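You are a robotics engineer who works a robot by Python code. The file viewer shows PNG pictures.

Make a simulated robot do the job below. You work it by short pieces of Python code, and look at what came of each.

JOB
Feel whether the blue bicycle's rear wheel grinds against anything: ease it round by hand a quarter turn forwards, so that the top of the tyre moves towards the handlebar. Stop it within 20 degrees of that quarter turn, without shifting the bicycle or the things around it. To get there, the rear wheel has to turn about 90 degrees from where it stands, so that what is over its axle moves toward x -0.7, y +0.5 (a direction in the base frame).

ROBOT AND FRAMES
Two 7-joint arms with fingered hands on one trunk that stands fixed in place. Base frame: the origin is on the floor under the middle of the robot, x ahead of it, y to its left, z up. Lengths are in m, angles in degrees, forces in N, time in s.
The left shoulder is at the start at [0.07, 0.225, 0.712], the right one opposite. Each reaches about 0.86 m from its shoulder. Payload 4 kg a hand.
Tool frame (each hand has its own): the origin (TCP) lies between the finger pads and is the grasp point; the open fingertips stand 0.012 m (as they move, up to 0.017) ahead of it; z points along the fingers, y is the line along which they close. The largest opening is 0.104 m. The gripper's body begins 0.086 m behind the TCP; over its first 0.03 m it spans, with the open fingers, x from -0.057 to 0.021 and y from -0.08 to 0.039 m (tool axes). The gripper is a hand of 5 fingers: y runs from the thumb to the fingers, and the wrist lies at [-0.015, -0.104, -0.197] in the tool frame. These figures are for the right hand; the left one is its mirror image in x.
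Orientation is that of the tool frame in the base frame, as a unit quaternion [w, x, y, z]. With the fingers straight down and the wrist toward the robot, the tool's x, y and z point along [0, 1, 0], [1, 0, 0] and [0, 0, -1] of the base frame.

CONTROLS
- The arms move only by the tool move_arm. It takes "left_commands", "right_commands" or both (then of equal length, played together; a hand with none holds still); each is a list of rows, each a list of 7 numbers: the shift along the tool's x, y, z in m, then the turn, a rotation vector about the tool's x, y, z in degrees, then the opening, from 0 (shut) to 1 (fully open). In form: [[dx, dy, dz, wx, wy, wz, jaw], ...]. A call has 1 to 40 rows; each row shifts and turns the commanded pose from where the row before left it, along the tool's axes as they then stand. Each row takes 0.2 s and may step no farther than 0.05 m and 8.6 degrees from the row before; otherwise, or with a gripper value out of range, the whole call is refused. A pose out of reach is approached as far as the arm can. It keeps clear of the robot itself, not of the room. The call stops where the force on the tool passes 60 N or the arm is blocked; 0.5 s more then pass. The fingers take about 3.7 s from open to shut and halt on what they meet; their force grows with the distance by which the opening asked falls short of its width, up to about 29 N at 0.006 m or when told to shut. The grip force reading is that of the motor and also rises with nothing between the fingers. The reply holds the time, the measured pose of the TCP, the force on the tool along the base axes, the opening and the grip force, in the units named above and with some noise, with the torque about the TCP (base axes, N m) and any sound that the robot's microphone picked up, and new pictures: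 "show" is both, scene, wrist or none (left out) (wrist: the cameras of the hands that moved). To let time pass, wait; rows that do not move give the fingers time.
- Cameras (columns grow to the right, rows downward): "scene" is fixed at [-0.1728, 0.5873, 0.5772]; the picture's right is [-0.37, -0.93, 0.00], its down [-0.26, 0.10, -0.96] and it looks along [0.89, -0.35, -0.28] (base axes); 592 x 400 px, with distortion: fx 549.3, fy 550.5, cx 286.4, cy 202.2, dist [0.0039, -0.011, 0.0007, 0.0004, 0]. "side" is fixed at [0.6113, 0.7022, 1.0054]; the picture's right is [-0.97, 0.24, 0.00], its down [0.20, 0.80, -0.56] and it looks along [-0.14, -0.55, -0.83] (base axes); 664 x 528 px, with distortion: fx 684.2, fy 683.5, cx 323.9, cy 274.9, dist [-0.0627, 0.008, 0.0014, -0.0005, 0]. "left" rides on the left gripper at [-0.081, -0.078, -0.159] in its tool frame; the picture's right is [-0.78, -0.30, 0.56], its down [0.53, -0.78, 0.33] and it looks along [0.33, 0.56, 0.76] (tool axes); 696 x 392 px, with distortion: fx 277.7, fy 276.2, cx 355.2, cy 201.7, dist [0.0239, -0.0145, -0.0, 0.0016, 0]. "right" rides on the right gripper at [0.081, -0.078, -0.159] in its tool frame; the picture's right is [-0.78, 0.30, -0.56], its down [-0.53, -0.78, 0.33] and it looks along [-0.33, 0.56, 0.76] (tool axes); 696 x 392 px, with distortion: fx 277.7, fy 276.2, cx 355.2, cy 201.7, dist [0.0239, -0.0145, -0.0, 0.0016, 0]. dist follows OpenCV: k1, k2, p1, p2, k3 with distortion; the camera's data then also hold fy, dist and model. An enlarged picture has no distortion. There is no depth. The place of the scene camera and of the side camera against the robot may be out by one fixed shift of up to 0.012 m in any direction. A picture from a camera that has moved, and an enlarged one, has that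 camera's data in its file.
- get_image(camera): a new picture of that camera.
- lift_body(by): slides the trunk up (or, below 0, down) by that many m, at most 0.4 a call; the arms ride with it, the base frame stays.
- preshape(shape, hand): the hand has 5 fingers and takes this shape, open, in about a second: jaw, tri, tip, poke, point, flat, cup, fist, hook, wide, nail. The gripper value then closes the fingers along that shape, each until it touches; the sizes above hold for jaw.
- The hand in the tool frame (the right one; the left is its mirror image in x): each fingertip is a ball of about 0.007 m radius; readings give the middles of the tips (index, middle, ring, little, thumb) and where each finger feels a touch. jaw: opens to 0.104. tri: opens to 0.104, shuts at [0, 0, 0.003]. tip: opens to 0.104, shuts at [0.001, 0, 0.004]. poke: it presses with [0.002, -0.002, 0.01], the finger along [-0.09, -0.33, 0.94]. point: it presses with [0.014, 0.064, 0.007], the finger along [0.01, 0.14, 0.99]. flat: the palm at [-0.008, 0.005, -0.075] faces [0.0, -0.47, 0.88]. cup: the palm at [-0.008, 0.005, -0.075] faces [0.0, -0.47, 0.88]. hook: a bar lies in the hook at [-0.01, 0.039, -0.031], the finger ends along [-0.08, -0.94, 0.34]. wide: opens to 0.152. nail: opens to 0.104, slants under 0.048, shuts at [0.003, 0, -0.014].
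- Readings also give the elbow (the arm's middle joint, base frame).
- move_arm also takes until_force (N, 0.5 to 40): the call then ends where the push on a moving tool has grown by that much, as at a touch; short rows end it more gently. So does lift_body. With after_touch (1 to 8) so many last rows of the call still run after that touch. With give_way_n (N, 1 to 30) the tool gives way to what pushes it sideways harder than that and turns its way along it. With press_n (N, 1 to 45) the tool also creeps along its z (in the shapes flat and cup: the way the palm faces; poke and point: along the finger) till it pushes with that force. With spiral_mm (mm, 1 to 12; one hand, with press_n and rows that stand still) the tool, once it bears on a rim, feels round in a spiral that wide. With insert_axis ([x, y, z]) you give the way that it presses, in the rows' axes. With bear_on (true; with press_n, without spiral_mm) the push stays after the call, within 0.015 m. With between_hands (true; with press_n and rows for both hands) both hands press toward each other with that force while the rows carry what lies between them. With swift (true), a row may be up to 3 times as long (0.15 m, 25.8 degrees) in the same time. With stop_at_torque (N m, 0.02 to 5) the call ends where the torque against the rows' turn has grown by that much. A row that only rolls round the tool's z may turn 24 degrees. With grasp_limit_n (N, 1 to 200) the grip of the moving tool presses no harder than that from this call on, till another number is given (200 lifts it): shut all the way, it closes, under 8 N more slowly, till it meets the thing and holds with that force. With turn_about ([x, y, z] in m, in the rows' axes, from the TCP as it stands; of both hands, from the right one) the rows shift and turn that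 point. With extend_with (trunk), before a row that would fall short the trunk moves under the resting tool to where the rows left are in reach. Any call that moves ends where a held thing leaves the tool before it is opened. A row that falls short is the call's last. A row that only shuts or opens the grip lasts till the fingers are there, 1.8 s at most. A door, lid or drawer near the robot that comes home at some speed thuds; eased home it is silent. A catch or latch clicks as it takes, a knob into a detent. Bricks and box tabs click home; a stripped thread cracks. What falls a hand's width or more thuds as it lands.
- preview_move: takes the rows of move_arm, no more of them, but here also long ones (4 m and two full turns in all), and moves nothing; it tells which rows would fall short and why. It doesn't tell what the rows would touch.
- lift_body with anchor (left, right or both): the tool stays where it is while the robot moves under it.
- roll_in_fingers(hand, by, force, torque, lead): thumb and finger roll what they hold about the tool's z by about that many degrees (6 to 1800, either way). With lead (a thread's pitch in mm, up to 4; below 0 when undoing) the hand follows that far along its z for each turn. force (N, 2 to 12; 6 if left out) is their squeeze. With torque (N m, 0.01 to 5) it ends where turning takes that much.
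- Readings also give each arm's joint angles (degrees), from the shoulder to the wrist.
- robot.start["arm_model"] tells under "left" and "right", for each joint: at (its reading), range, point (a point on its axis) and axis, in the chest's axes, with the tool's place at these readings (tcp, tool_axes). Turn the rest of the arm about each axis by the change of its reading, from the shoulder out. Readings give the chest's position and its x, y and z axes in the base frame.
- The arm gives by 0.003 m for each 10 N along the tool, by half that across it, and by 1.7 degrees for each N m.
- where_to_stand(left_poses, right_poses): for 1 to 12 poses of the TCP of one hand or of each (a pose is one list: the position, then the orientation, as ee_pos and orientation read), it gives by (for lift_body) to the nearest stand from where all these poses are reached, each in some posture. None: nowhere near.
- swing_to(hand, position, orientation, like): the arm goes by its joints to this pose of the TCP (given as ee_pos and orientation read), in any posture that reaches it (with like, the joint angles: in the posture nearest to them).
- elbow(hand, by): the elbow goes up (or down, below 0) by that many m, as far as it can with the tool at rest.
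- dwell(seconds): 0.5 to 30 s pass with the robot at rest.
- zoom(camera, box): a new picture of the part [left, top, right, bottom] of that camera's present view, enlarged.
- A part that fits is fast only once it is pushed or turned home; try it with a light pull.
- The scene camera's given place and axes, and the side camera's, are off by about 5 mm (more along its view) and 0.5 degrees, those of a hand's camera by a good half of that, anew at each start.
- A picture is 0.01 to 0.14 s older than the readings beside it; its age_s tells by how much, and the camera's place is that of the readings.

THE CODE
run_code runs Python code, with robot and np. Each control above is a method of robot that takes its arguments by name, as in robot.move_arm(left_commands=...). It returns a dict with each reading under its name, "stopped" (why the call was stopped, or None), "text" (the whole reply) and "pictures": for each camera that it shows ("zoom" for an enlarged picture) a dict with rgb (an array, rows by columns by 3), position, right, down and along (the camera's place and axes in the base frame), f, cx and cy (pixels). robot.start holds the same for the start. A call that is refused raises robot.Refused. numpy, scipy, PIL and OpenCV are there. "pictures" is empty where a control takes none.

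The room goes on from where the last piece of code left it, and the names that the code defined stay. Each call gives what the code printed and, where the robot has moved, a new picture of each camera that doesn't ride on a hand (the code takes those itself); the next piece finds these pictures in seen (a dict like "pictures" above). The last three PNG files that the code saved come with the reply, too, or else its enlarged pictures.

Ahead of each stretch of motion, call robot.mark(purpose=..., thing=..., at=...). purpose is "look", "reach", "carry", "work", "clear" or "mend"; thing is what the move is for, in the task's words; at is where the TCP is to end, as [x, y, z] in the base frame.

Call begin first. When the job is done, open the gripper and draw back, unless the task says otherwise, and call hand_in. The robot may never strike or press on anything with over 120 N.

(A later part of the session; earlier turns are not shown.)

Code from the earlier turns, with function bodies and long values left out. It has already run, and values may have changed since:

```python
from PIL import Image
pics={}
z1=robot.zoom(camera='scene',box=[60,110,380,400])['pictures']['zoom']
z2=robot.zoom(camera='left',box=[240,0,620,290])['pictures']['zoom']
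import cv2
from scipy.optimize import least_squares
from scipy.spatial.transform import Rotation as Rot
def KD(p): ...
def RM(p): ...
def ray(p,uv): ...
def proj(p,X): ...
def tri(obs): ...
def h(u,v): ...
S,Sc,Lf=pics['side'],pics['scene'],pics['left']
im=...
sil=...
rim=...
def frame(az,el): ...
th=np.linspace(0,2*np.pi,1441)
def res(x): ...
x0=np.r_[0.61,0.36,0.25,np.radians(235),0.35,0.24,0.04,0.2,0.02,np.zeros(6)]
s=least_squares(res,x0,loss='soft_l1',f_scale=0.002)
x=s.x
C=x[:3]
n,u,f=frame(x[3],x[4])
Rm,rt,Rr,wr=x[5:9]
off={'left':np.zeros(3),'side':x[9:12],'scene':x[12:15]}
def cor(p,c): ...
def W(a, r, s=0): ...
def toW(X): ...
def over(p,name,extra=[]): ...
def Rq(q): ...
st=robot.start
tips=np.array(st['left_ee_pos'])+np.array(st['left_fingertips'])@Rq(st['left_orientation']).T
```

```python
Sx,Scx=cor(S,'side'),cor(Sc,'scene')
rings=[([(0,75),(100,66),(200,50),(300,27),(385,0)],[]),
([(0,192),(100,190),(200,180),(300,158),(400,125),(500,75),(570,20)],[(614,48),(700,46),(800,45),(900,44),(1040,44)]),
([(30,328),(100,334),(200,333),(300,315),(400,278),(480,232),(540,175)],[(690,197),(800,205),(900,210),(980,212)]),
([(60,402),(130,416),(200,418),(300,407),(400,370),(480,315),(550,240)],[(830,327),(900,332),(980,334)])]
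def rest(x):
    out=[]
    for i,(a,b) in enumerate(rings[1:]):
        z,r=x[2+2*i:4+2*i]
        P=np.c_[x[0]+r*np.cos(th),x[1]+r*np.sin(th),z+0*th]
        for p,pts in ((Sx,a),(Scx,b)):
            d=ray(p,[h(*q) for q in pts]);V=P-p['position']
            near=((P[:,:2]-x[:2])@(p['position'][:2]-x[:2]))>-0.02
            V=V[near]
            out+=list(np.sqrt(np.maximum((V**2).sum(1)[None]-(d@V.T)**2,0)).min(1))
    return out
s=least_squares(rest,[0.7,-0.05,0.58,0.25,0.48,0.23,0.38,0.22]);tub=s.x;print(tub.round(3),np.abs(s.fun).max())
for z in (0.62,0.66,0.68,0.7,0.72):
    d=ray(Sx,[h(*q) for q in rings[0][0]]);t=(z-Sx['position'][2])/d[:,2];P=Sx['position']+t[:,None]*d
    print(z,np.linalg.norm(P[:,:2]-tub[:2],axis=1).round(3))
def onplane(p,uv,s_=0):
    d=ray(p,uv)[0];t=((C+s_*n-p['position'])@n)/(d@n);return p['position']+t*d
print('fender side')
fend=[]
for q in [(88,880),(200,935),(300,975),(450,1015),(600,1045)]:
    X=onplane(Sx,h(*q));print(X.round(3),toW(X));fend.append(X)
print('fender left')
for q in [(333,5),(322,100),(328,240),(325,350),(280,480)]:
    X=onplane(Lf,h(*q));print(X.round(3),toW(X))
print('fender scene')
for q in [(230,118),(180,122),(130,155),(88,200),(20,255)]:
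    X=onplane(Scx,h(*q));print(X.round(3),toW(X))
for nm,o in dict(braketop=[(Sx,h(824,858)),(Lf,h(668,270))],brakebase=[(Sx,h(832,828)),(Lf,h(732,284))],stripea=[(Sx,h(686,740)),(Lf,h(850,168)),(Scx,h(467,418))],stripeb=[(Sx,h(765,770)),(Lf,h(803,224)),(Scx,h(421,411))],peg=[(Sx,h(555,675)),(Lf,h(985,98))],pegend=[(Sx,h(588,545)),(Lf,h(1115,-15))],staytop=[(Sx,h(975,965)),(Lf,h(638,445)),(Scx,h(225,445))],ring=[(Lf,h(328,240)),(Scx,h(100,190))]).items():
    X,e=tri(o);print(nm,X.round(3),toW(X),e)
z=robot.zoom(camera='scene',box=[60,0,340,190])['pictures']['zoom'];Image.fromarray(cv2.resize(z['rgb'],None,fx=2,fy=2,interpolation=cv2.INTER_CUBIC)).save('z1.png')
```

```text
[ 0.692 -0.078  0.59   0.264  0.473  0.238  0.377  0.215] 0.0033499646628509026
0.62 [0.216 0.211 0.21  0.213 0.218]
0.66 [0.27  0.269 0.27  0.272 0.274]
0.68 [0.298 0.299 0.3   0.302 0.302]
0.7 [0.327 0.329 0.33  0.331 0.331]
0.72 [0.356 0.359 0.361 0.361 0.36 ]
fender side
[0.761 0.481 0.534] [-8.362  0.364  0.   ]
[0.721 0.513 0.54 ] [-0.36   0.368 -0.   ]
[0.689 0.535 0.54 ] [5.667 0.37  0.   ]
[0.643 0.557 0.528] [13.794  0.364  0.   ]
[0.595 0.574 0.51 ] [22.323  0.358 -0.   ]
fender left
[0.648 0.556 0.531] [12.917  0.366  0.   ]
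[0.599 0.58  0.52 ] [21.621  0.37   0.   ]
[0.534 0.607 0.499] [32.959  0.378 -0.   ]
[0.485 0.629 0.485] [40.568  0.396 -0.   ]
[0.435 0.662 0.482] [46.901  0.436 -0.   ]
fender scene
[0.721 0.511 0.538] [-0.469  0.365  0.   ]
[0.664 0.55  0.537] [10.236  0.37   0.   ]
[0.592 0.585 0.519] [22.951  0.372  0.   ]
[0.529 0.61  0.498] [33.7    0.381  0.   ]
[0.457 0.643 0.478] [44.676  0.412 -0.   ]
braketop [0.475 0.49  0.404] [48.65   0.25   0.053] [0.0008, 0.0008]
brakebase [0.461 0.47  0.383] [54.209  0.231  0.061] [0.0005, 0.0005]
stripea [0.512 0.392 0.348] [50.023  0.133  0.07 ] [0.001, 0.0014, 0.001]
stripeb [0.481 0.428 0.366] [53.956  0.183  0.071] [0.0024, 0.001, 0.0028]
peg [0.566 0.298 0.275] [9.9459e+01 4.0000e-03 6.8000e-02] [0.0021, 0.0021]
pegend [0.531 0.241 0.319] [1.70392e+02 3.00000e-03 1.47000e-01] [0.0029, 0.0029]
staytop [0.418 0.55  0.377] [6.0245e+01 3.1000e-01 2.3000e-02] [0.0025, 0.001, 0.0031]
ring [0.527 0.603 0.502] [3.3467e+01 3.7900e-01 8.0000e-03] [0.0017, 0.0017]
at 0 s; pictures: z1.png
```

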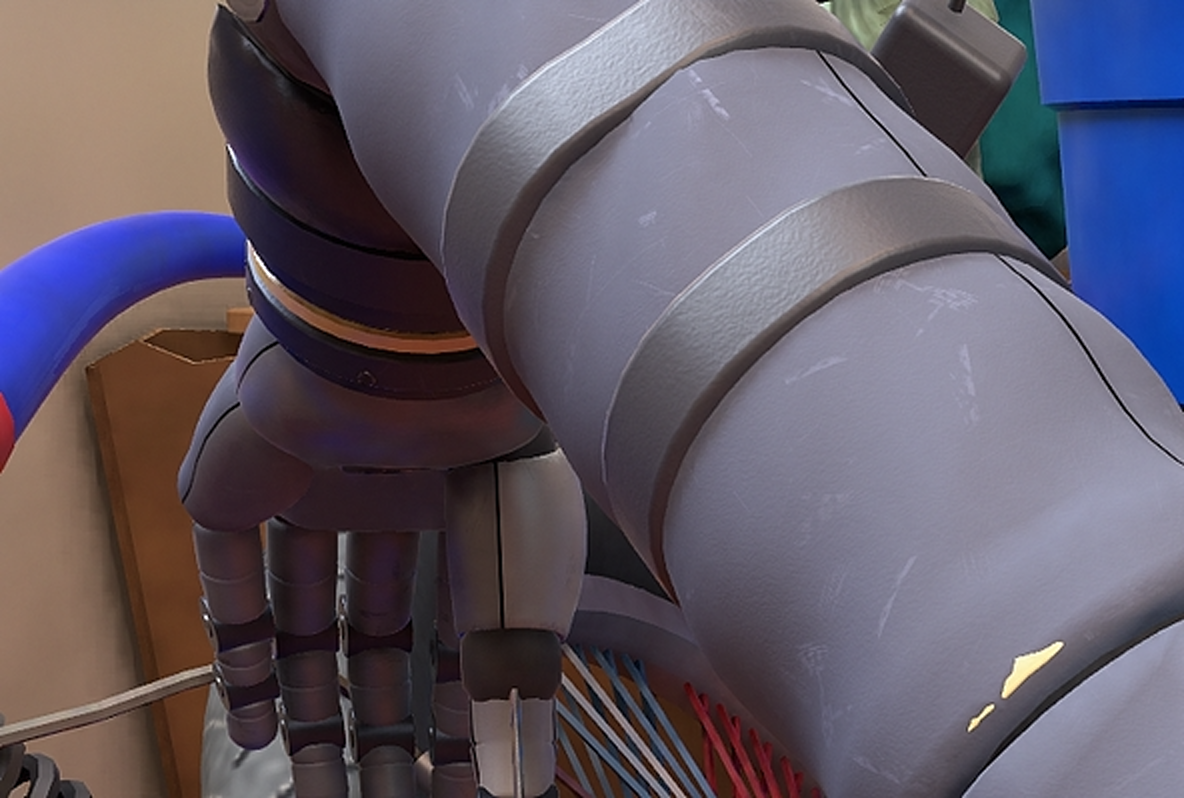

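```python
def zs(cam,box,name):
    z=robot.zoom(camera=cam,box=box)['pictures']['zoom'];Image.fromarray(cv2.resize(z['rgb'],None,fx=2,fy=2,interpolation=cv2.INTER_CUBIC)).save(name);return z
za=zs('side',[0,160,300,400],'z1.png')
zb=zs('scene',[70,55,160,115],'z2.png')
zc=zs('left',[180,0,420,135],'z3.png')
```

```text
at 0 s; pictures: z1.png, z2.png, z3.png
```

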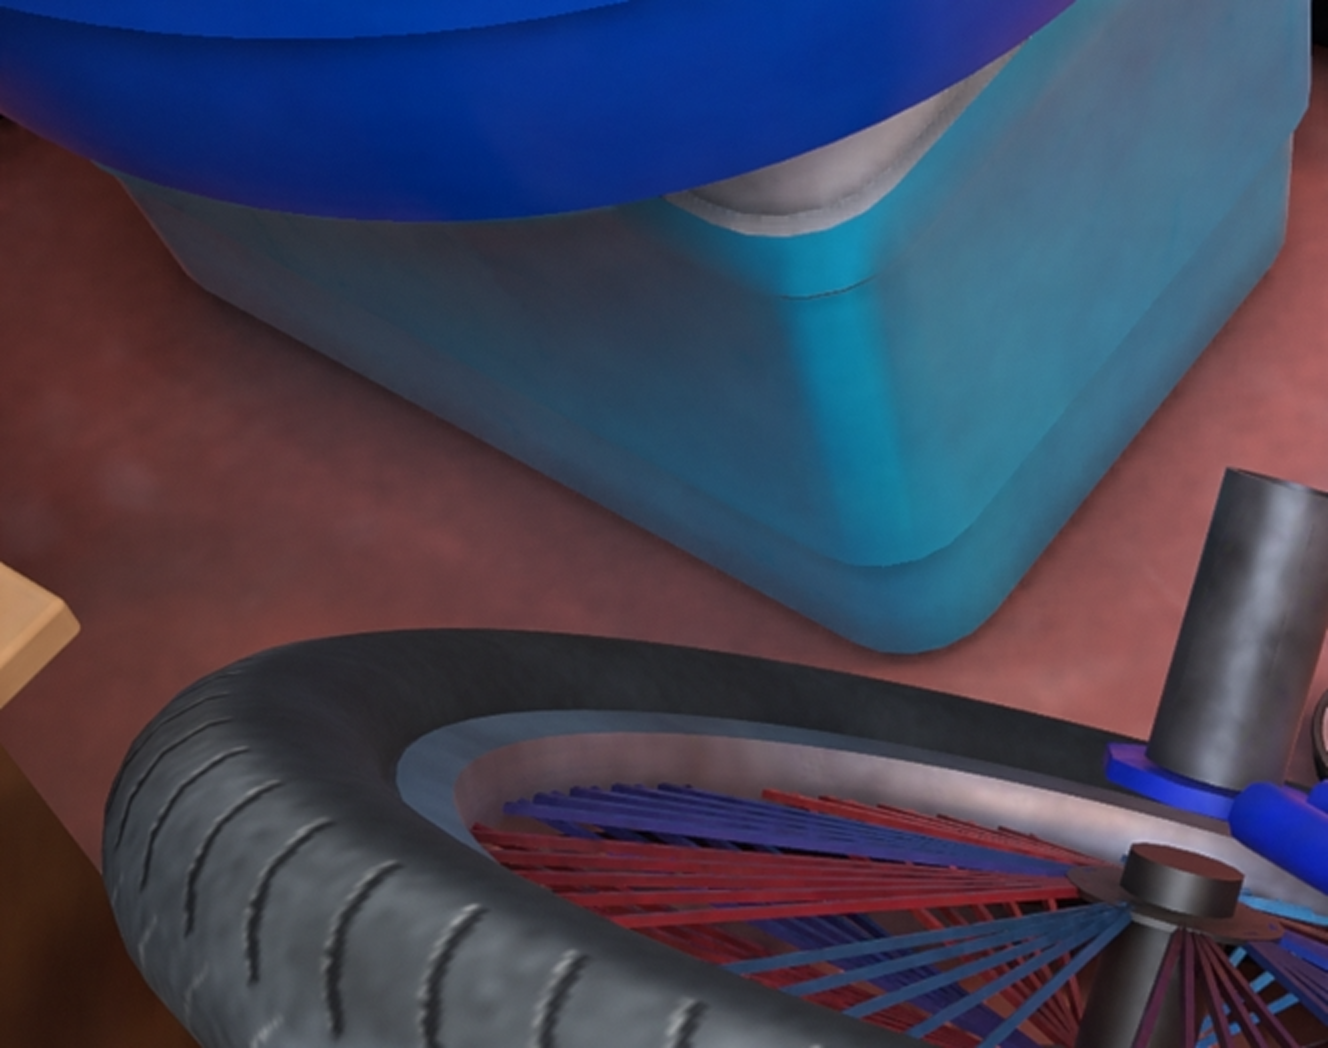

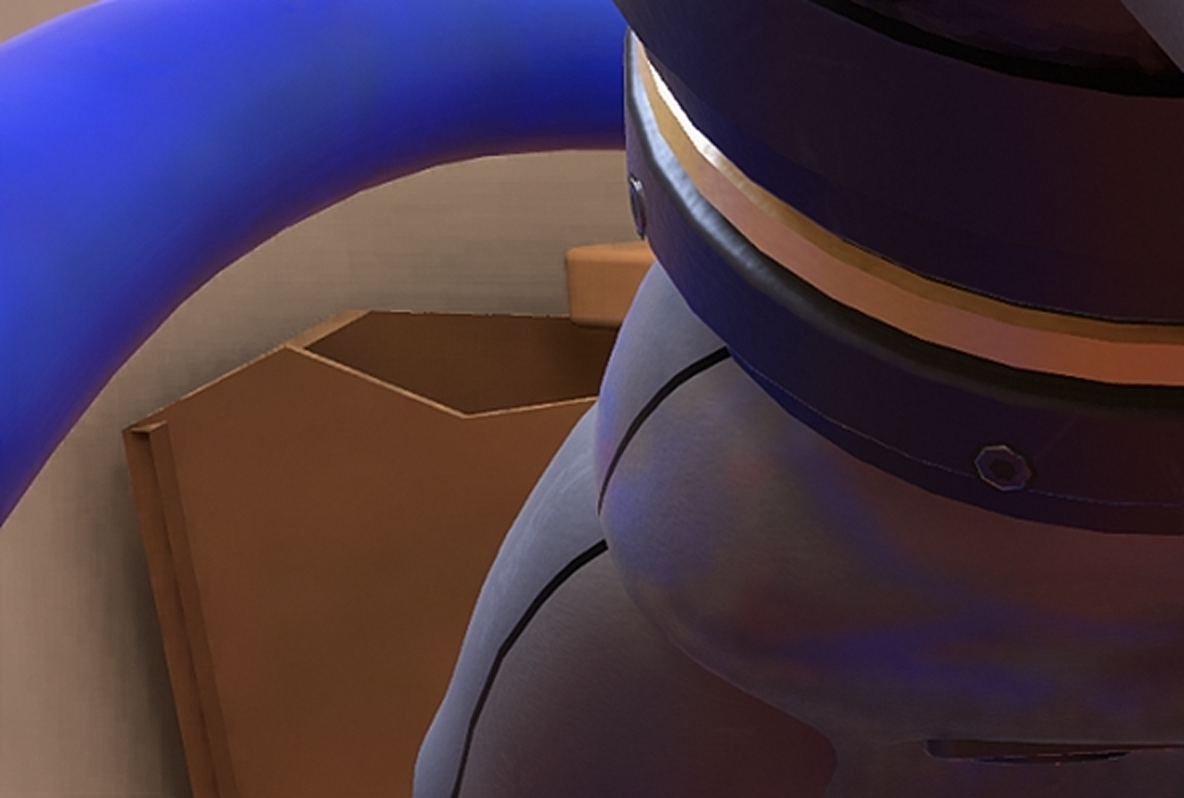

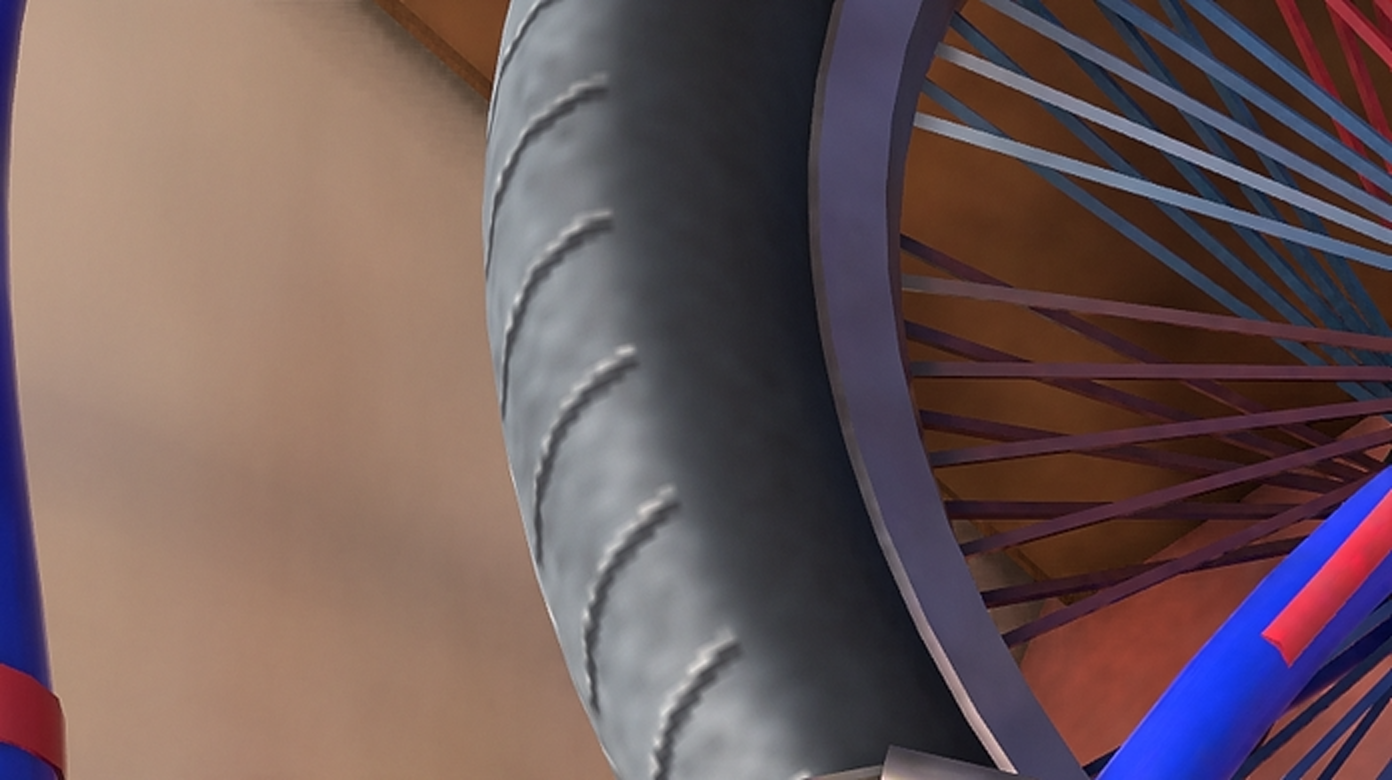

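```python
am=robot.start['arm_model']['left'];chest=np.array([0,0,0.7115])
def fk(q):
    R=np.eye(3);t=np.zeros(3);pts=[]
    for i in range(7):
        a=np.array(am['axis'][i]);p=np.array(am['point'][i]);pts.append(R@p+t+chest)
        Ri=Rot.from_rotvec(a/np.linalg.norm(a)*np.radians(q[i]-am['at'][i])).as_matrix()
        t=R@(p-Ri@p)+t;R=R@Ri
    return R@np.array(am['tcp'])+t+chest,R@np.array(am['tool_axes']).T,np.array(pts)
def atz(p,uv,z):
    d=ray(p,uv)[0];return p['position']+(z-p['position'][2])/d[2]*d
zax=cor(za,'side')
for z in (0.45,0.49,0.52): print([atz(zax,h(*q),z).round(3) for q in [(62,603),(0,562),(0,668)]])
zbx=cor(zb,'scene');d=ray(zbx,h(568,250))[0]
for X in (0.85,0.9,0.95,1.0): print((zbx['position']+(X-zbx['position'][0])/d[0]*d).round(3))
print('seatpost',[ (onplane(Lf,h(*q)).round(3),toW(onplane(Lf,h(*q)))) for q in [(0,392),(120,475),(200,520)]])
# cable: side points against scene curve
cs=np.array([(0,360),(60,358),(110,352),(160,340),(190,328),(218,320)],float)
cs=np.c_[np.arange(0,219),np.interp(np.arange(0,219),cs[:,0],cs[:,1])]
cable=[]
for q in [(900,882),(950,907),(1000,936),(1060,972),(1120,1008),(1170,1037)]:
    b=min((tri([(Sx,h(*q)),(Scx,h(*c))]) for c in cs),key=lambda t:t[1][0]);print('cable',b[0].round(3),toW(b[0]),b[1]);cable.append(b[0])
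print(tips.round(3))
```

```text
[array([0.816, 0.289, 0.45 ]), array([0.829, 0.275, 0.45 ]), array([0.829, 0.303, 0.45 ])]
[array([0.801, 0.319, 0.49 ]), array([0.813, 0.305, 0.49 ]), array([0.813, 0.332, 0.49 ])]
[array([0.789, 0.341, 0.52 ]), array([0.801, 0.329, 0.52 ]), array([0.801, 0.353, 0.52 ])]
[0.85  0.505 0.509]
[0.9   0.501 0.506]
[0.95  0.497 0.504]
[1.    0.494 0.501]
seatpost [(array([0.476, 0.703, 0.565]), array([37.641,  0.503, -0.   ])), (array([0.443, 0.692, 0.526]), array([43.169,  0.48 , -0.   ])), (array([0.423, 0.684, 0.5  ]), array([46.843,  0.466, -0.   ]))]
cable [0.456 0.536 0.441] [47.31   0.312  0.052] [0.0134, 0.0134]
cable [0.439 0.544 0.442] [49.635  0.326  0.055] [0.006, 0.006]
cable [0.423 0.555 0.443] [51.689  0.341  0.055] [0.0001, 0.0001]
cable [0.404 0.575 0.441] [5.4054e+01 3.6400e-01 4.9000e-02] [0.0, 0.0]
cable [0.386 0.595 0.441] [5.5947e+01 3.8700e-01 4.4000e-02] [0.0, 0.0]
cable [0.372 0.611 0.442] [5.7116e+01 4.0700e-01 4.1000e-02] [0.0001, 0.0001]
[[0.408 0.495 0.412]
 [0.409 0.512 0.412]
 [0.409 0.529 0.416]
 [0.407 0.544 0.435]
 [0.291 0.501 0.413]]
at 0 s; pictures: none, as the robot has not moved
```

```python
from scipy.optimize import minimize
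from scipy.spatial.transform import Slerp
q0=np.array(am['at']);rng=np.array(am['range'])
def ik(P,R,qs,it=30):
    q=qs.copy()
    for _ in range(it):
        p,r,pts=fk(q);e=np.r_[P-p,0.3*Rot.from_matrix(R@r.T).as_rotvec()]
        if np.linalg.norm(e)<1e-4:break
        J=np.zeros((6,7));Rr_=np.eye(3)
        for i in range(7):
            a0=np.array(am['axis'][i]);a=Rr_@a0;J[:3,i]=np.cross(a,p-pts[i]);J[3:,i]=0.3*a
            Rr_=Rr_@Rot.from_rotvec(a0*np.radians(q[i]-am['at'][i])).as_matrix()
        dq=J.T@np.linalg.solve(J@J.T+1e-4*np.eye(6),e)
        q=np.clip(q+np.degrees(dq)*min(1,0.2/np.abs(dq).max()),rng[:,0],rng[:,1])
    return q,np.linalg.norm(e)
def seg(X,a,b):
    a=np.array(a);b=np.array(b);t=np.clip((X-a)@(b-a)/((b-a)@(b-a)),0,1);return np.linalg.norm(X-a-t[:,None]*(b-a),axis=1)
def poly(X,P): return np.min([seg(X,P[i],P[i+1]) for i in range(len(P)-1)],0)
bc=np.array([0.793,0.332,0.497])
def sdf(X):
    o={}
    rr=np.linalg.norm(X[:,:2]-tub[:2],axis=1);o['tub']=rr-np.interp(X[:,2],[0.3,0.377,0.59,0.667,0.75],[0.21,0.215,0.266,0.285,0.31])
    e1=np.array([0.68,-0.733,0]);e2=np.array([0.733,0.68,0]);d=X-bc
    o['board']=np.linalg.norm(np.maximum(np.c_[-d@e1,-d@e2,np.abs(d[:,2])-0.02],0),axis=1)
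    o['fender']=poly(X,[W(-9,.364),W(6,.37),W(22,.37),W(33,.379),W(41,.396),W(47,.436)])-0.02
    o['seat']=np.minimum(poly(X,[W(47,.466),W(28,.58)])-0.025,np.linalg.norm(X-W(27,.6),axis=1)-0.12)
    o['stay']=poly(X,[W(0,0,.068),W(50,.133,.065),W(54,.183,.065),W(57,.24,.055),W(60,.31,.023)])-0.011
    o['peg']=poly(X,[W(0,0,0),W(0,0,.147)])-0.02
    o['brake']=poly(X,[[.461,.47,.383],[.475,.49,.404],[.452,.53,.436]]+cable[2:])-0.006
    d=X-C;s_=d@n;r_=np.hypot(d@u,d@f)
    o['tyre']=np.hypot(r_-Rm,s_)-rt
    o['spokes']=np.where(r_<0.21,s_-np.interp(r_,[0,0.19,0.21],[0.04,0.018,0.018]),1)
    return o
HS=np.array([[-0.014,0.058,-0.03,0.009],[-0.014,0.045,-0.06,0.011],[-0.012,0.028,-0.085,0.013],[0.045,0.02,-0.09,0.013],
 [0.01,0.031,-0.035,0.01],[0.03,0.031,-0.04,0.01],[0.048,0.025,-0.05,0.01],[0.01,0.01,-0.022,0.01],[0.03,0.01,-0.024,0.01],[0.048,0.005,-0.035,0.01],
 [-0.015,0.0,-0.022,0.011],[-0.01,-0.03,-0.05,0.014],[0,-0.04,-0.09,0.02],[0.015,-0.02,-0.115,0.04],
 [0.015,-0.07,-0.153,0.043],[0.015,-0.104,-0.197,0.05],[-0.081,-0.082,-0.165,0.033]])
TIP=np.array([-0.014,0.063,0.0])
def clear(P,R,q=None):
    X=P+HS[:,:3]@R.T;r=HS[:,3]
    if q is not None:
        pts=fk(q)[2];X=np.r_[X,[pts[3]+(pts[5]-pts[3])*t for t in (0,.25,.5,.75)]];r=np.r_[r,[0.06]*4]
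    return {k:float((v-r).min()) for k,v in sdf(X).items()}
sh=np.array([0.07,0.225,0.7115]);R0=Rq(st['left_orientation']/np.linalg.norm(st['left_orientation']))
FD=np.array([-0.01,0.14,0.99])
def pose(a,rv,s_=0):
    R=Rot.from_rotvec(rv).as_matrix()@R0;return W(a,Rm,rt+0.007+s_)-R@TIP,R
def cost(rv,a):
    P,R=pose(a,rv);c=clear(P,R);wd=np.linalg.norm(P+R@[0.015,-0.104,-0.197]-sh)
    ang=np.degrees(np.arccos(-(R@FD)@n))
    return sum(max(0,(0.02 if k in('tyre','spokes') else 0.04)-v)**2 for k,v in c.items())*1e4+max(0,wd-0.6)**2*1e4+(ang/30)**2+0.1*rv@rv
best={}
for a in (-60,-55,-50,-30,-10,10,25,35,40):
    s=min((minimize(cost,np.array(x_),args=(a,),method='Nelder-Mead') for x_ in ([0.5,-0.4,0.1],[0.5,-0.4,-0.5],[0.2,-0.5,0.6])),key=lambda s:s.fun)
    P,R=pose(a,s.x);best[a]=s.x;q,e=ik(P,R,q0,80)
    print(a,s.x.round(2),round(s.fun,2),'ang',round(np.degrees(np.arccos(-(R@FD)@n))),'wrist',(P+R@[0.015,-0.104,-0.197]).round(3),q.round(),round(e,4),fk(q)[2][3].round(2));print('    ',{k:round(v,3) for k,v in clear(P,R,q).items()})
```

```text
-60 [ 0.89 -0.31 -0.51] 0.21 ang 9 wrist [0.568 0.231 0.492] [ 36.  17. -25.  71. -10. -45. -20.] 0.0 [0.27 0.31 0.46]
     {'tub': 0.04, 'board': 0.07, 'fender': 0.184, 'seat': 0.315, 'stay': 0.117, 'peg': 0.048, 'brake': 0.158, 'tyre': 0.021, 'spokes': 0.033}
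-55 [ 0.9  -0.29 -0.47] 0.16 ang 7 wrist [0.566 0.234 0.506] [ 36.  18. -26.  74. -11. -50. -18.] 0.0001 [0.27 0.32 0.47]
     {'tub': 0.04, 'board': 0.058, 'fender': 0.167, 'seat': 0.308, 'stay': 0.126, 'peg': 0.057, 'brake': 0.157, 'tyre': 0.023, 'spokes': 0.036}
-50 [ 0.91 -0.26 -0.42] 0.13 ang 4 wrist [0.563 0.236 0.52 ] [ 36.  20. -27.  76. -12. -54. -16.] 0.0 [0.27 0.33 0.47]
     {'tub': 0.04, 'board': 0.051, 'fender': 0.151, 'seat': 0.302, 'stay': 0.135, 'peg': 0.067, 'brake': 0.157, 'tyre': 0.025, 'spokes': 0.039}
-30 [ 0.79 -0.4   0.03] 0.08 ang 2 wrist [0.521 0.247 0.516] [ 26.  16. -15.  87. -31. -56.   7.] 0.0 [0.23 0.31 0.43]
     {'tub': 0.04, 'board': 0.059, 'fender': 0.121, 'seat': 0.315, 'stay': 0.135, 'peg': 0.077, 'brake': 0.163, 'tyre': 0.028, 'spokes': 0.043}
-10 [ 0.76 -0.43  0.11] 0.08 ang 2 wrist [0.467 0.296 0.531] [ 17.  19.  -5. 100. -27. -57.   4.] 0.0 [0.18 0.33 0.42]
     {'tub': 0.099, 'board': 0.117, 'fender': 0.108, 'seat': 0.246, 'stay': 0.106, 'peg': 0.084, 'brake': 0.149, 'tyre': 0.028, 'spokes': 0.043}
10 [ 0.76 -0.43  0.11] 0.08 ang 2 wrist [0.398 0.343 0.531] [  4.  20.   7. 112. -20. -54.  -4.] 0.0 [0.11 0.34 0.41]
     {'tub': 0.174, 'board': 0.199, 'fender': 0.094, 'seat': 0.201, 'stay': 0.071, 'peg': 0.113, 'brake': 0.075, 'tyre': 0.027, 'spokes': 0.171}
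25 [ 0.94 -0.17 -0.42] 0.11 ang 2 wrist [0.362 0.411 0.585] [ -4.  45.  10. 117.  14. -62. -30.] 0.0 [0.07 0.46 0.48]
     {'tub': 0.27, 'board': 0.259, 'fender': 0.071, 'seat': 0.166, 'stay': 0.071, 'peg': 0.21, 'brake': 0.04, 'tyre': 0.028, 'spokes': 0.94}
35 [ 1.09  0.19 -1.11] 0.25 ang 3 wrist [0.401 0.435 0.641] [  9.  67.  -5. 111.  42. -73. -61.] 0.0 [0.11 0.53 0.59]
     {'tub': 0.261, 'board': 0.274, 'fender': 0.073, 'seat': 0.149, 'stay': 0.067, 'peg': 0.21, 'brake': 0.04, 'tyre': 0.028, 'spokes': 0.94}
40 [ 0.93  0.47 -1.11] 0.83 ang 19 wrist [0.451 0.42  0.654] [ 29.  63. -21. 103.  43. -93. -60.] 0.0 [0.16 0.51 0.58]
     {'tub': 0.221, 'board': 0.264, 'fender': 0.068, 'seat': 0.155, 'stay': 0.055, 'peg': 0.208, 'brake': 0.035, 'tyre': 0.027, 'spokes': 0.94}
at 0 s; pictures: none, as the robot has not moved
```

```python
A0,A1=-58,32
rvA=np.array([0.86,-0.31,-0.52]);rvB=np.array([0.97,-0.08,-0.65])
def spose(a,s_=0):
    t=np.clip((a-A0)/(A1-A0),0,1);return pose(a,rvA+(rvB-rvA)*t,s_)
def rows_from(P,R,poses,jaw=1.0):
    rows=[]
    for P2,R2 in poses:
        rows.append([float(v) for v in np.r_[R.T@(P2-P),np.degrees(Rot.from_matrix(R.T@R2).as_rotvec()),jaw]]);P,R=P2,R2
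    return rows
P0=np.array(st['left_ee_pos'])
def way_in(P0,R0_):
    Pe,Re=spose(A0,0.035)
    B=[P0,P0+np.array([-0.02,-0.16,0.10]),Pe+0.09*n+np.array([-0.08,0.03,0.02]),Pe]
    sl=Slerp([0,1],Rot.from_matrix([R0_,Re]));out=[];N=22
    for i in range(1,N+1):
        t=i/N;t=0.35*t+0.65*(3*t*t-2*t**3)
        out.append(((1-t)**3*B[0]+3*t*(1-t)**2*B[1]+3*t*t*(1-t)*B[2]+t**3*B[3],sl(t).as_matrix()))
    return out
path=way_in(P0,R0);q=q0.copy()
stroke=[spose(a) for a in np.linspace(A0,A1,13)]
for P,R in path+stroke:
    q,e=ik(P,R,q);c=clear(P,R,q);k=sorted(c,key=c.get)[:4];ct={a:b[0]-0.007 for a,b in sdf((P+R@TIP)[None]).items()};kt=min(ct,key=ct.get)
    print(P.round(3),q.round(),[(a,round(c[a],3)) for a in k],'tip',kt,round(ct[kt],3))
print(robot.preview_move(left_commands=rows_from(P0,R0,path+stroke))['text'])
def unwrap(p,r0=0.10,r1=0.2):
    a=np.radians(np.arange(-180,180,0.25));r=np.linspace(r1,r0,110)
    s_=np.interp(r,[0.03,0.195],[0.033,0.003])
    X=C+r[:,None,None]*(np.cos(a)[None,:,None]*u+np.sin(a)[None,:,None]*f)+s_[:,None,None]*n
    uv=np.nan_to_num(proj(p,X.reshape(-1,3)),nan=-10).reshape(len(r),len(a),2).astype(np.float32)
    im=cv2.remap(p['rgb'],uv[...,0],uv[...,1],cv2.INTER_CUBIC);bar=np.zeros((22,im.shape[1],3),np.uint8)
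    for d in range(-180,180,10):
        x_=(d+180)*4;cv2.line(bar,(x_,16),(x_,22),(255,255,255),1)
        if d%30==0:cv2.putText(bar,str(d),(x_-12,13),0,0.45,(255,255,255),1)
    return np.vstack([bar,im])
ref=[unwrap(p) for p in (Lf,Sx,Scx)];Image.fromarray(np.vstack(ref)).save('ref.png')
```

```text
[0.349 0.491 0.421] [-18.  32.  48. 123.  54. -89. -15.] [('brake', 0.04), ('stay', 0.066), ('tyre', 0.091), ('fender', 0.106)] tip stay 0.041
[0.349 0.479 0.429] [-19.  32.  48. 126.  53. -90. -14.] [('brake', 0.053), ('stay', 0.076), ('tyre', 0.101), ('fender', 0.118)] tip stay 0.05
[0.35  0.463 0.437] [-18.  32.  46. 130.  52. -90. -12.] [('brake', 0.067), ('stay', 0.087), ('tyre', 0.114), ('fender', 0.131)] tip stay 0.062
[0.354 0.446 0.445] [-18.  32.  44. 133.  50. -91. -10.] [('brake', 0.083), ('stay', 0.101), ('tyre', 0.127), ('fender', 0.146)] tip brake 0.075
[0.362 0.427 0.453] [-17.  33.  40. 136.  47. -91.  -7.] [('brake', 0.098), ('stay', 0.113), ('tyre', 0.14), ('fender', 0.161)] tip brake 0.089
[0.373 0.408 0.46 ] [-15.  35.  35. 139.  43. -92.  -5.] [('brake', 0.112), ('stay', 0.12), ('tyre', 0.147), ('fender', 0.178)] tip stay 0.1
[0.388 0.388 0.466] [-11.  37.  28. 141.  39. -92.  -2.] [('brake', 0.124), ('stay', 0.128), ('tyre', 0.154), ('fender', 0.193)] tip stay 0.11
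[0.407 0.368 0.469] [ -7.  38.  20. 141.  34. -93.   1.] [('brake', 0.134), ('stay', 0.135), ('tyre', 0.16), ('peg', 0.186)] tip stay 0.121
[0.43  0.35  0.471] [ -1.  40.  10. 140.  28. -93.   2.] [('stay', 0.14), ('brake', 0.143), ('tyre', 0.164), ('peg', 0.171)] tip stay 0.13
[0.456 0.333 0.471] [  6.  40.   1. 137.  23. -92.   3.] [('stay', 0.144), ('brake', 0.156), ('peg', 0.158), ('tub', 0.159)] tip peg 0.136
[0.484 0.317 0.468] [ 11.  38.  -7. 133.  18. -91.   2.] [('tub', 0.131), ('peg', 0.147), ('stay', 0.149), ('tyre', 0.167)] tip peg 0.127
[0.514 0.304 0.464] [ 17.  36. -13. 128.  14. -89.   0.] [('tub', 0.104), ('peg', 0.131), ('stay', 0.151), ('tyre', 0.164)] tip peg 0.123
[0.544 0.293 0.458] [ 21.  34. -18. 123.  10. -86.  -2.] [('tub', 0.081), ('peg', 0.119), ('stay', 0.151), ('tyre', 0.158)] tip tub 0.109
[0.574 0.284 0.451] [ 24.  32. -22. 117.   7. -83.  -4.] [('tub', 0.062), ('peg', 0.113), ('tyre', 0.15), ('stay', 0.151)] tip tub 0.094
[0.603 0.278 0.443] [ 27.  31. -26. 111.   4. -78.  -5.] [('tub', 0.047), ('peg', 0.113), ('tyre', 0.137), ('spokes', 0.143)] tip tub 0.084
[0.63  0.274 0.434] [ 30.  29. -28. 105.   2. -74.  -7.] [('tub', 0.037), ('peg', 0.117), ('tyre', 0.123), ('spokes', 0.131)] tip tub 0.079
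[0.654 0.272 0.425] [ 32.  28. -30.  99.   0. -70.  -8.] [('tub', 0.028), ('tyre', 0.109), ('peg', 0.117), ('spokes', 0.118)] tip tub 0.079
[0.675 0.271 0.417] [ 34.  26. -32.  94.  -1. -65. -10.] [('tub', 0.023), ('tyre', 0.094), ('spokes', 0.106), ('board', 0.115)] tip tyre 0.078
[0.693 0.272 0.409] [ 35.  25. -33.  89.  -2. -62. -11.] [('tub', 0.022), ('tyre', 0.081), ('spokes', 0.095), ('board', 0.101)] tip tyre 0.064
[0.707 0.274 0.402] [ 37.  25. -34.  85.  -3. -58. -11.] [('tub', 0.022), ('tyre', 0.07), ('spokes', 0.083), ('board', 0.09)] tip tyre 0.051
[0.717 0.276 0.397] [ 37.  24. -35.  82.  -4. -55. -12.] [('tub', 0.023), ('tyre', 0.06), ('spokes', 0.074), ('peg', 0.082)] tip tyre 0.042
[0.725 0.277 0.392] [ 38.  24. -36.  79.  -5. -53. -12.] [('tub', 0.024), ('tyre', 0.053), ('spokes', 0.068), ('peg', 0.075)] tip tyre 0.035
[0.741 0.301 0.372] [ 39.  24. -35.  72.  -4. -47. -12.] [('tyre', 0.019), ('spokes', 0.033), ('tub', 0.045), ('peg', 0.052)] tip tyre 0.0
[0.734 0.323 0.395] [ 40.  28. -35.  76.   1. -50. -16.] [('tyre', 0.018), ('spokes', 0.034), ('board', 0.045), ('tub', 0.062)] tip tyre -0.0
[0.724 0.346 0.415] [ 40.  32. -34.  80.   6. -53. -19.] [('tyre', 0.019), ('spokes', 0.035), ('board', 0.044), ('tub', 0.079)] tip tyre -0.0
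[0.711 0.369 0.433] [ 40.  36. -33.  84.  10. -55. -21.] [('tyre', 0.019), ('spokes', 0.035), ('board', 0.053), ('fender', 0.098)] tip tyre 0.0
[0.695 0.391 0.448] [ 39.  40. -32.  88.  14. -57. -23.] [('tyre', 0.02), ('board', 0.063), ('fender', 0.082), ('tub', 0.118)] tip tyre 0.0
[0.676 0.413 0.46 ] [ 37.  45. -31.  92.  17. -59. -24.] [('tyre', 0.022), ('fender', 0.074), ('board', 0.082), ('brake', 0.135)] tip tyre 0.0
[0.654 0.434 0.468] [ 35.  50. -29.  96.  21. -60. -25.] [('tyre', 0.022), ('fender', 0.07), ('board', 0.108), ('stay', 0.135)] tip tyre -0.0
[0.631 0.454 0.474] [ 32.  55. -27. 100.  24. -60. -25.] [('tyre', 0.023), ('fender', 0.068), ('stay', 0.134), ('brake', 0.135)] tip tyre 0.0
[0.606 0.472 0.476] [ 27.  60. -25. 103.  26. -59. -24.] [('tyre', 0.025), ('fender', 0.065), ('brake', 0.115), ('stay', 0.133)] tip tyre 0.0
[0.58  0.487 0.475] [ 22.  66. -22. 107.  28. -57. -22.] [('tyre', 0.028), ('fender', 0.063), ('brake', 0.095), ('stay', 0.121)] tip tyre 0.0
[0.553 0.501 0.47 ] [ 14.  72. -19. 110.  29. -54. -18.] [('tyre', 0.028), ('fender', 0.063), ('brake', 0.074), ('stay', 0.104)] tip tyre 0.0
[0.525 0.512 0.463] [  4.  80. -16. 114.  28. -50. -11.] [('tyre', 0.028), ('brake', 0.05), ('fender', 0.064), ('stay', 0.084)] tip tyre -0.0
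[0.498 0.52  0.452] [ -9.  92. -14. 116.  22. -43.   6.] [('brake', 0.023), ('tyre', 0.028), ('stay', 0.063), ('fender', 0.067)] tip tyre 0.0
every row is in reach
left fingertips at the last pose, as now bent (base frame): [[0.543, 0.488, 0.432], [0.553, 0.495, 0.445], [0.56, 0.498, 0.46], [0.558, 0.492, 0.484], [0.451, 0.554, 0.463]]
at 0 s; pictures: scene, side, ref.png
```

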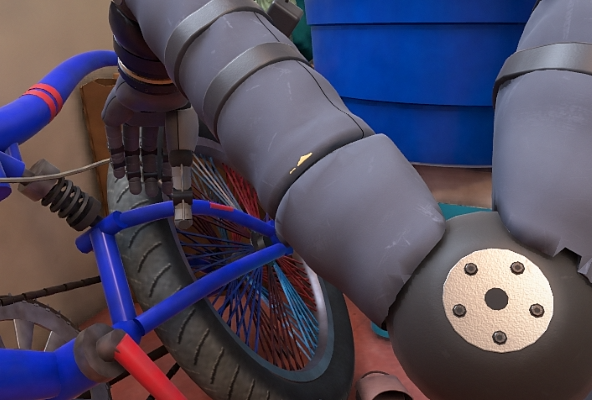

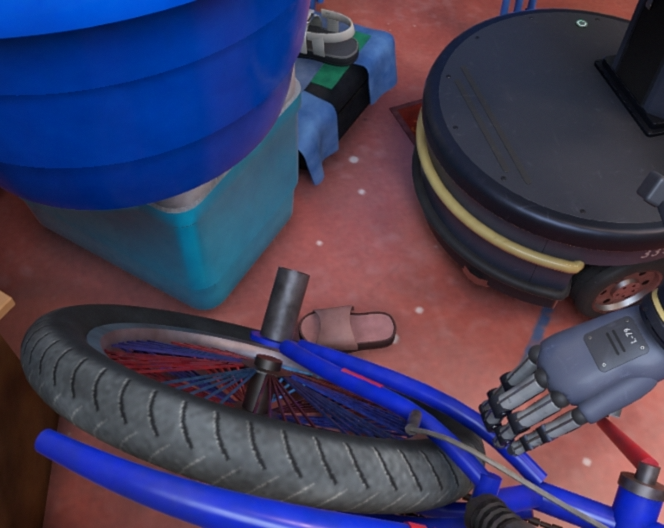

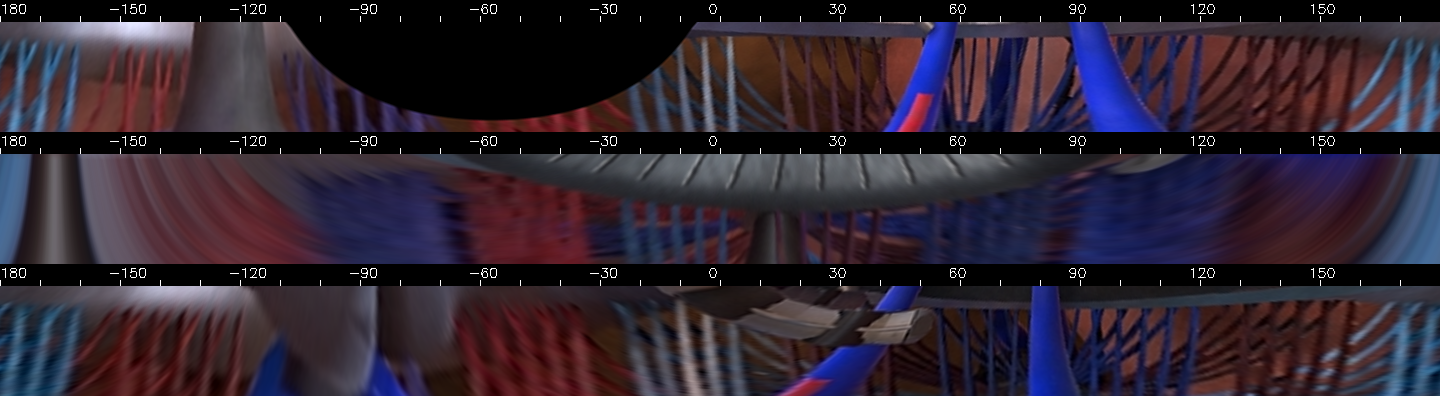

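```python
rvA=np.array([0.80,-0.33,-0.52]);rvB=np.array([0.92,-0.08,-0.60])
def way_in(P0,R0_,N=18):
    Pe,Re=spose(A0,0.025)
    B=[P0,P0+np.array([0.0,-0.12,0.08]),Pe+0.06*n+np.array([-0.07,0.05,0.02]),Pe]
    sl=Slerp([0,1],Rot.from_matrix([R0_,Re]));out=[]
    for i in range(1,N+1):
        t=i/N;t=0.35*t+0.65*(3*t*t-2*t**3)
        out.append(((1-t)**3*B[0]+3*t*(1-t)**2*B[1]+3*t*t*(1-t)*B[2]+t**3*B[3],sl(t).as_matrix()))
    return out
def check(poses,q):
  for P,R in poses:
    q,e=ik(P,R,q);c=clear(P,R,q);k=sorted(c,key=c.get)[:4];ct={a:b[0]-0.007 for a,b in sdf((P+R@TIP)[None]).items()};kt=min(ct,key=ct.get)
    print(P.round(3),q.round(),[(a,round(c[a],3)) for a in k],'tip',kt,round(ct[kt],3))
path=way_in(P0,R0);stroke=[spose(a) for a in np.linspace(A0,A1,7)]
check(path+stroke,q0)
P,R=path[-1];X=P+HS[:,:3]@R.T;print((sdf(X)['tub']-HS[:,3]).round(3),X[-1].round(3))
print(robot.preview_move(left_commands=rows_from(P0,R0,path+stroke))['text'])
```

```text
[0.35  0.492 0.421] [-18.  32.  48. 123.  54. -89. -15.] [('brake', 0.039), ('stay', 0.066), ('tyre', 0.09), ('fender', 0.105)] tip stay 0.04
[0.353 0.479 0.429] [-18.  32.  47. 126.  53. -89. -14.] [('brake', 0.051), ('stay', 0.075), ('tyre', 0.099), ('fender', 0.116)] tip stay 0.048
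[0.359 0.464 0.437] [-18.  33.  45. 129.  51. -89. -12.] [('brake', 0.063), ('stay', 0.085), ('tyre', 0.11), ('fender', 0.127)] tip stay 0.058
[0.369 0.446 0.444] [-16.  33.  41. 132.  48. -89. -11.] [('brake', 0.075), ('stay', 0.096), ('tyre', 0.12), ('fender', 0.14)] tip brake 0.068
[0.386 0.427 0.45 ] [-14.  35.  35. 134.  44. -89.  -8.] [('brake', 0.086), ('stay', 0.099), ('tyre', 0.124), ('fender', 0.153)] tip stay 0.08
[0.408 0.407 0.454] [-10.  36.  28. 135.  39. -88.  -6.] [('brake', 0.096), ('stay', 0.103), ('tyre', 0.125), ('fender', 0.166)] tip stay 0.087
[0.435 0.388 0.455] [ -5.  38.  19. 134.  33. -87.  -4.] [('brake', 0.104), ('stay', 0.108), ('tyre', 0.126), ('spokes', 0.158)] tip stay 0.097
[0.468 0.369 0.454] [  1.  38.   9. 131.  27. -86.  -3.] [('stay', 0.111), ('brake', 0.117), ('tyre', 0.125), ('spokes', 0.15)] tip stay 0.106
[0.503 0.351 0.45 ] [  8.  38.  -0. 127.  22. -84.  -4.] [('stay', 0.115), ('tyre', 0.123), ('brake', 0.136), ('spokes', 0.137)] tip stay 0.118
[0.54  0.336 0.444] [ 14.  36.  -8. 121.  17. -81.  -6.] [('stay', 0.117), ('tyre', 0.118), ('peg', 0.122), ('tub', 0.128)] tip spokes 0.117
[0.577 0.322 0.437] [ 19.  33. -13. 114.  12. -77.  -8.] [('tub', 0.102), ('tyre', 0.111), ('peg', 0.112), ('spokes', 0.119)] tip spokes 0.107
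[0.612 0.311 0.428] [ 24.  31. -18. 107.   9. -72. -10.] [('tub', 0.082), ('tyre', 0.101), ('spokes', 0.107), ('peg', 0.112)] tip spokes 0.097
[0.644 0.302 0.419] [ 27.  28. -21. 101.   6. -68. -12.] [('tub', 0.064), ('tyre', 0.089), ('spokes', 0.096), ('peg', 0.114)] tip tyre 0.081
[0.671 0.295 0.41 ] [ 30.  26. -24.  94.   3. -63. -13.] [('tub', 0.051), ('tyre', 0.075), ('spokes', 0.085), ('board', 0.103)] tip tyre 0.064
[0.693 0.291 0.401] [ 32.  25. -26.  88.   2. -58. -15.] [('tub', 0.043), ('tyre', 0.063), ('spokes', 0.075), ('board', 0.088)] tip tyre 0.05
[0.71  0.288 0.394] [ 34.  23. -28.  84.  -0. -55. -16.] [('tub', 0.038), ('tyre', 0.053), ('spokes', 0.067), ('board', 0.079)] tip tyre 0.038
[0.722 0.286 0.388] [ 35.  23. -29.  80.  -1. -52. -16.] [('tub', 0.036), ('tyre', 0.045), ('spokes', 0.06), ('peg', 0.074)] tip tyre 0.03
[0.73  0.285 0.384] [ 36.  22. -30.  77.  -2. -49. -17.] [('tub', 0.036), ('tyre', 0.04), ('spokes', 0.055), ('peg', 0.068)] tip tyre 0.025
[0.742 0.302 0.37 ] [ 37.  22. -29.  72.  -1. -45. -17.] [('tyre', 0.016), ('spokes', 0.03), ('tub', 0.05), ('peg', 0.052)] tip tyre 0.0
[0.724 0.346 0.412] [ 38.  30. -28.  80.   8. -52. -23.] [('tyre', 0.016), ('spokes', 0.033), ('board', 0.043), ('tub', 0.083)] tip tyre -0.0
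[0.694 0.392 0.445] [ 36.  38. -26.  88.  15. -57. -26.] [('tyre', 0.018), ('board', 0.063), ('fender', 0.08), ('peg', 0.123)] tip tyre 0.0
[0.653 0.434 0.466] [ 32.  46. -22.  96.  21. -61. -28.] [('tyre', 0.021), ('fender', 0.068), ('board', 0.108), ('brake', 0.134)] tip tyre -0.0
[0.605 0.471 0.474] [ 24.  56. -17. 103.  27. -61. -27.] [('tyre', 0.024), ('fender', 0.062), ('brake', 0.113), ('stay', 0.132)] tip tyre 0.0
[0.551 0.501 0.468] [  9.  66. -10. 110.  30. -58. -23.] [('tyre', 0.028), ('fender', 0.061), ('brake', 0.073), ('stay', 0.102)] tip tyre 0.0
[0.496 0.52  0.45 ] [-18.  75.   7. 116.  28. -52. -14.] [('brake', 0.022), ('tyre', 0.028), ('stay', 0.061), ('fender', 0.065)] tip tyre 0.0
[0.083 0.062 0.049 0.073 0.1   0.105 0.107 0.12  0.127 0.129 0.113 0.108
 0.084 0.039 0.047 0.043 0.036] [0.56  0.186 0.425]
every row is in reach
left fingertips at the last pose, as now bent (base frame): [[0.543, 0.489, 0.432], [0.552, 0.497, 0.444], [0.559, 0.501, 0.459], [0.557, 0.496, 0.483], [0.448, 0.552, 0.458]]
at 0 s; pictures: scene, side
```

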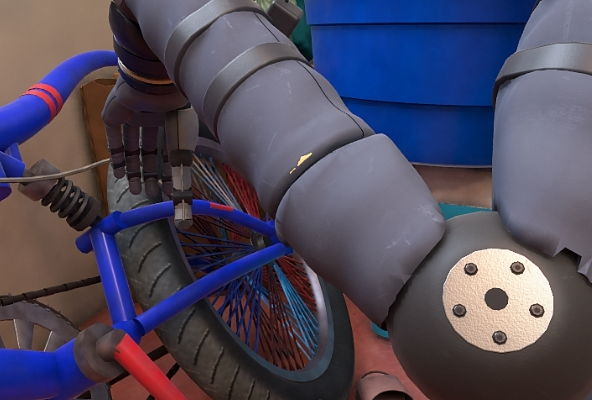

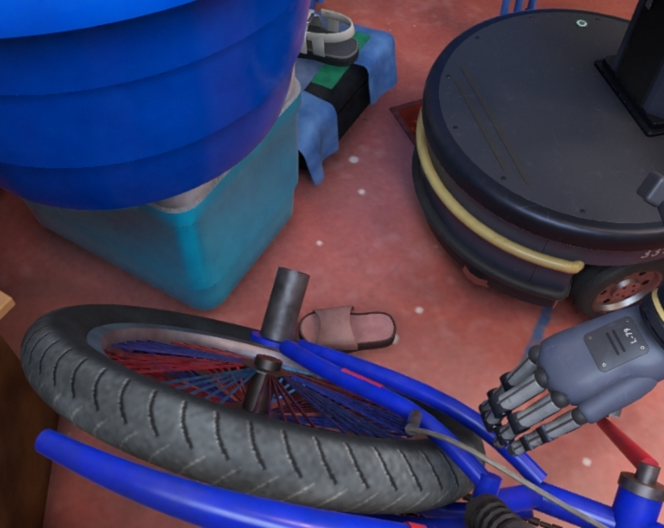

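```python
robot.mark(purpose='reach',thing="blue bicycle's rear wheel",at=[float(v) for v in spose(A0)[0]])
r=robot.preshape(shape='point',hand='left');print(r['text'])
zs('side',[400,270,664,500],'z1.png');zs('scene',[60,40,300,240],'z2.png')
```

```text
time_s: 1.6
left_ee_pos: [0.3497, 0.501, 0.4156]
left_orientation: [0.0, 0.707, 0.707, 0.0]
left_force: [0.6, 0.1, -1.1]
left_wrist_torque: [-0.01, -0.01, 0.02]
left_gripper_width: 0.0001
left_grip_force: 0.1
left_shape: point
left_fingertips: [[-0.0141, 0.0672, -0.0021], [0.01, -0.0069, -0.0555], [0.0253, -0.0101, -0.0587], [0.0383, -0.0103, -0.0622], [-0.0178, 0.0328, -0.0268]]
left_joint angles: [-18.0, 32.5, 48.5, 120.3, 54.9, -88.5, -15.9]
left_elbow: [-0.0014, 0.4159, 0.4508]
right_ee_pos: [0.6059, 0.0864, 0.5629]
right_orientation: [-0.001, 0.708, 0.707, 0.0]
right_force: [-0.9, -0.2, 0.0]
right_wrist_torque: [0.0, 0.0, 0.01]
right_gripper_width: 0.1036
right_grip_force: 0.0
right_shape: jaw
right_fingertips: [[0.0066, 0.058, 0.0024], [-0.0115, 0.0591, 0.0036], [-0.0284, 0.0589, 0.001], [-0.0427, 0.0568, -0.0183], [0.001, -0.0589, 0.0018]]
right_joint angles: [101.2, 2.6, -96.6, 76.9, -113.8, 77.4, -101.5]
right_elbow: [0.3968, -0.2223, 0.7733]
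trunk travel left (down, up): [-0.207, 0.733]
chest position: [-0.0004, -0.0006, 0.7115]
chest axes: [[1.0, 0.0, -0.0001], [0.0, 1.0, -0.0002], [0.0001, 0.0002, 1.0]]
at 2 s; pictures: scene, side, z1.png, z2.png
```

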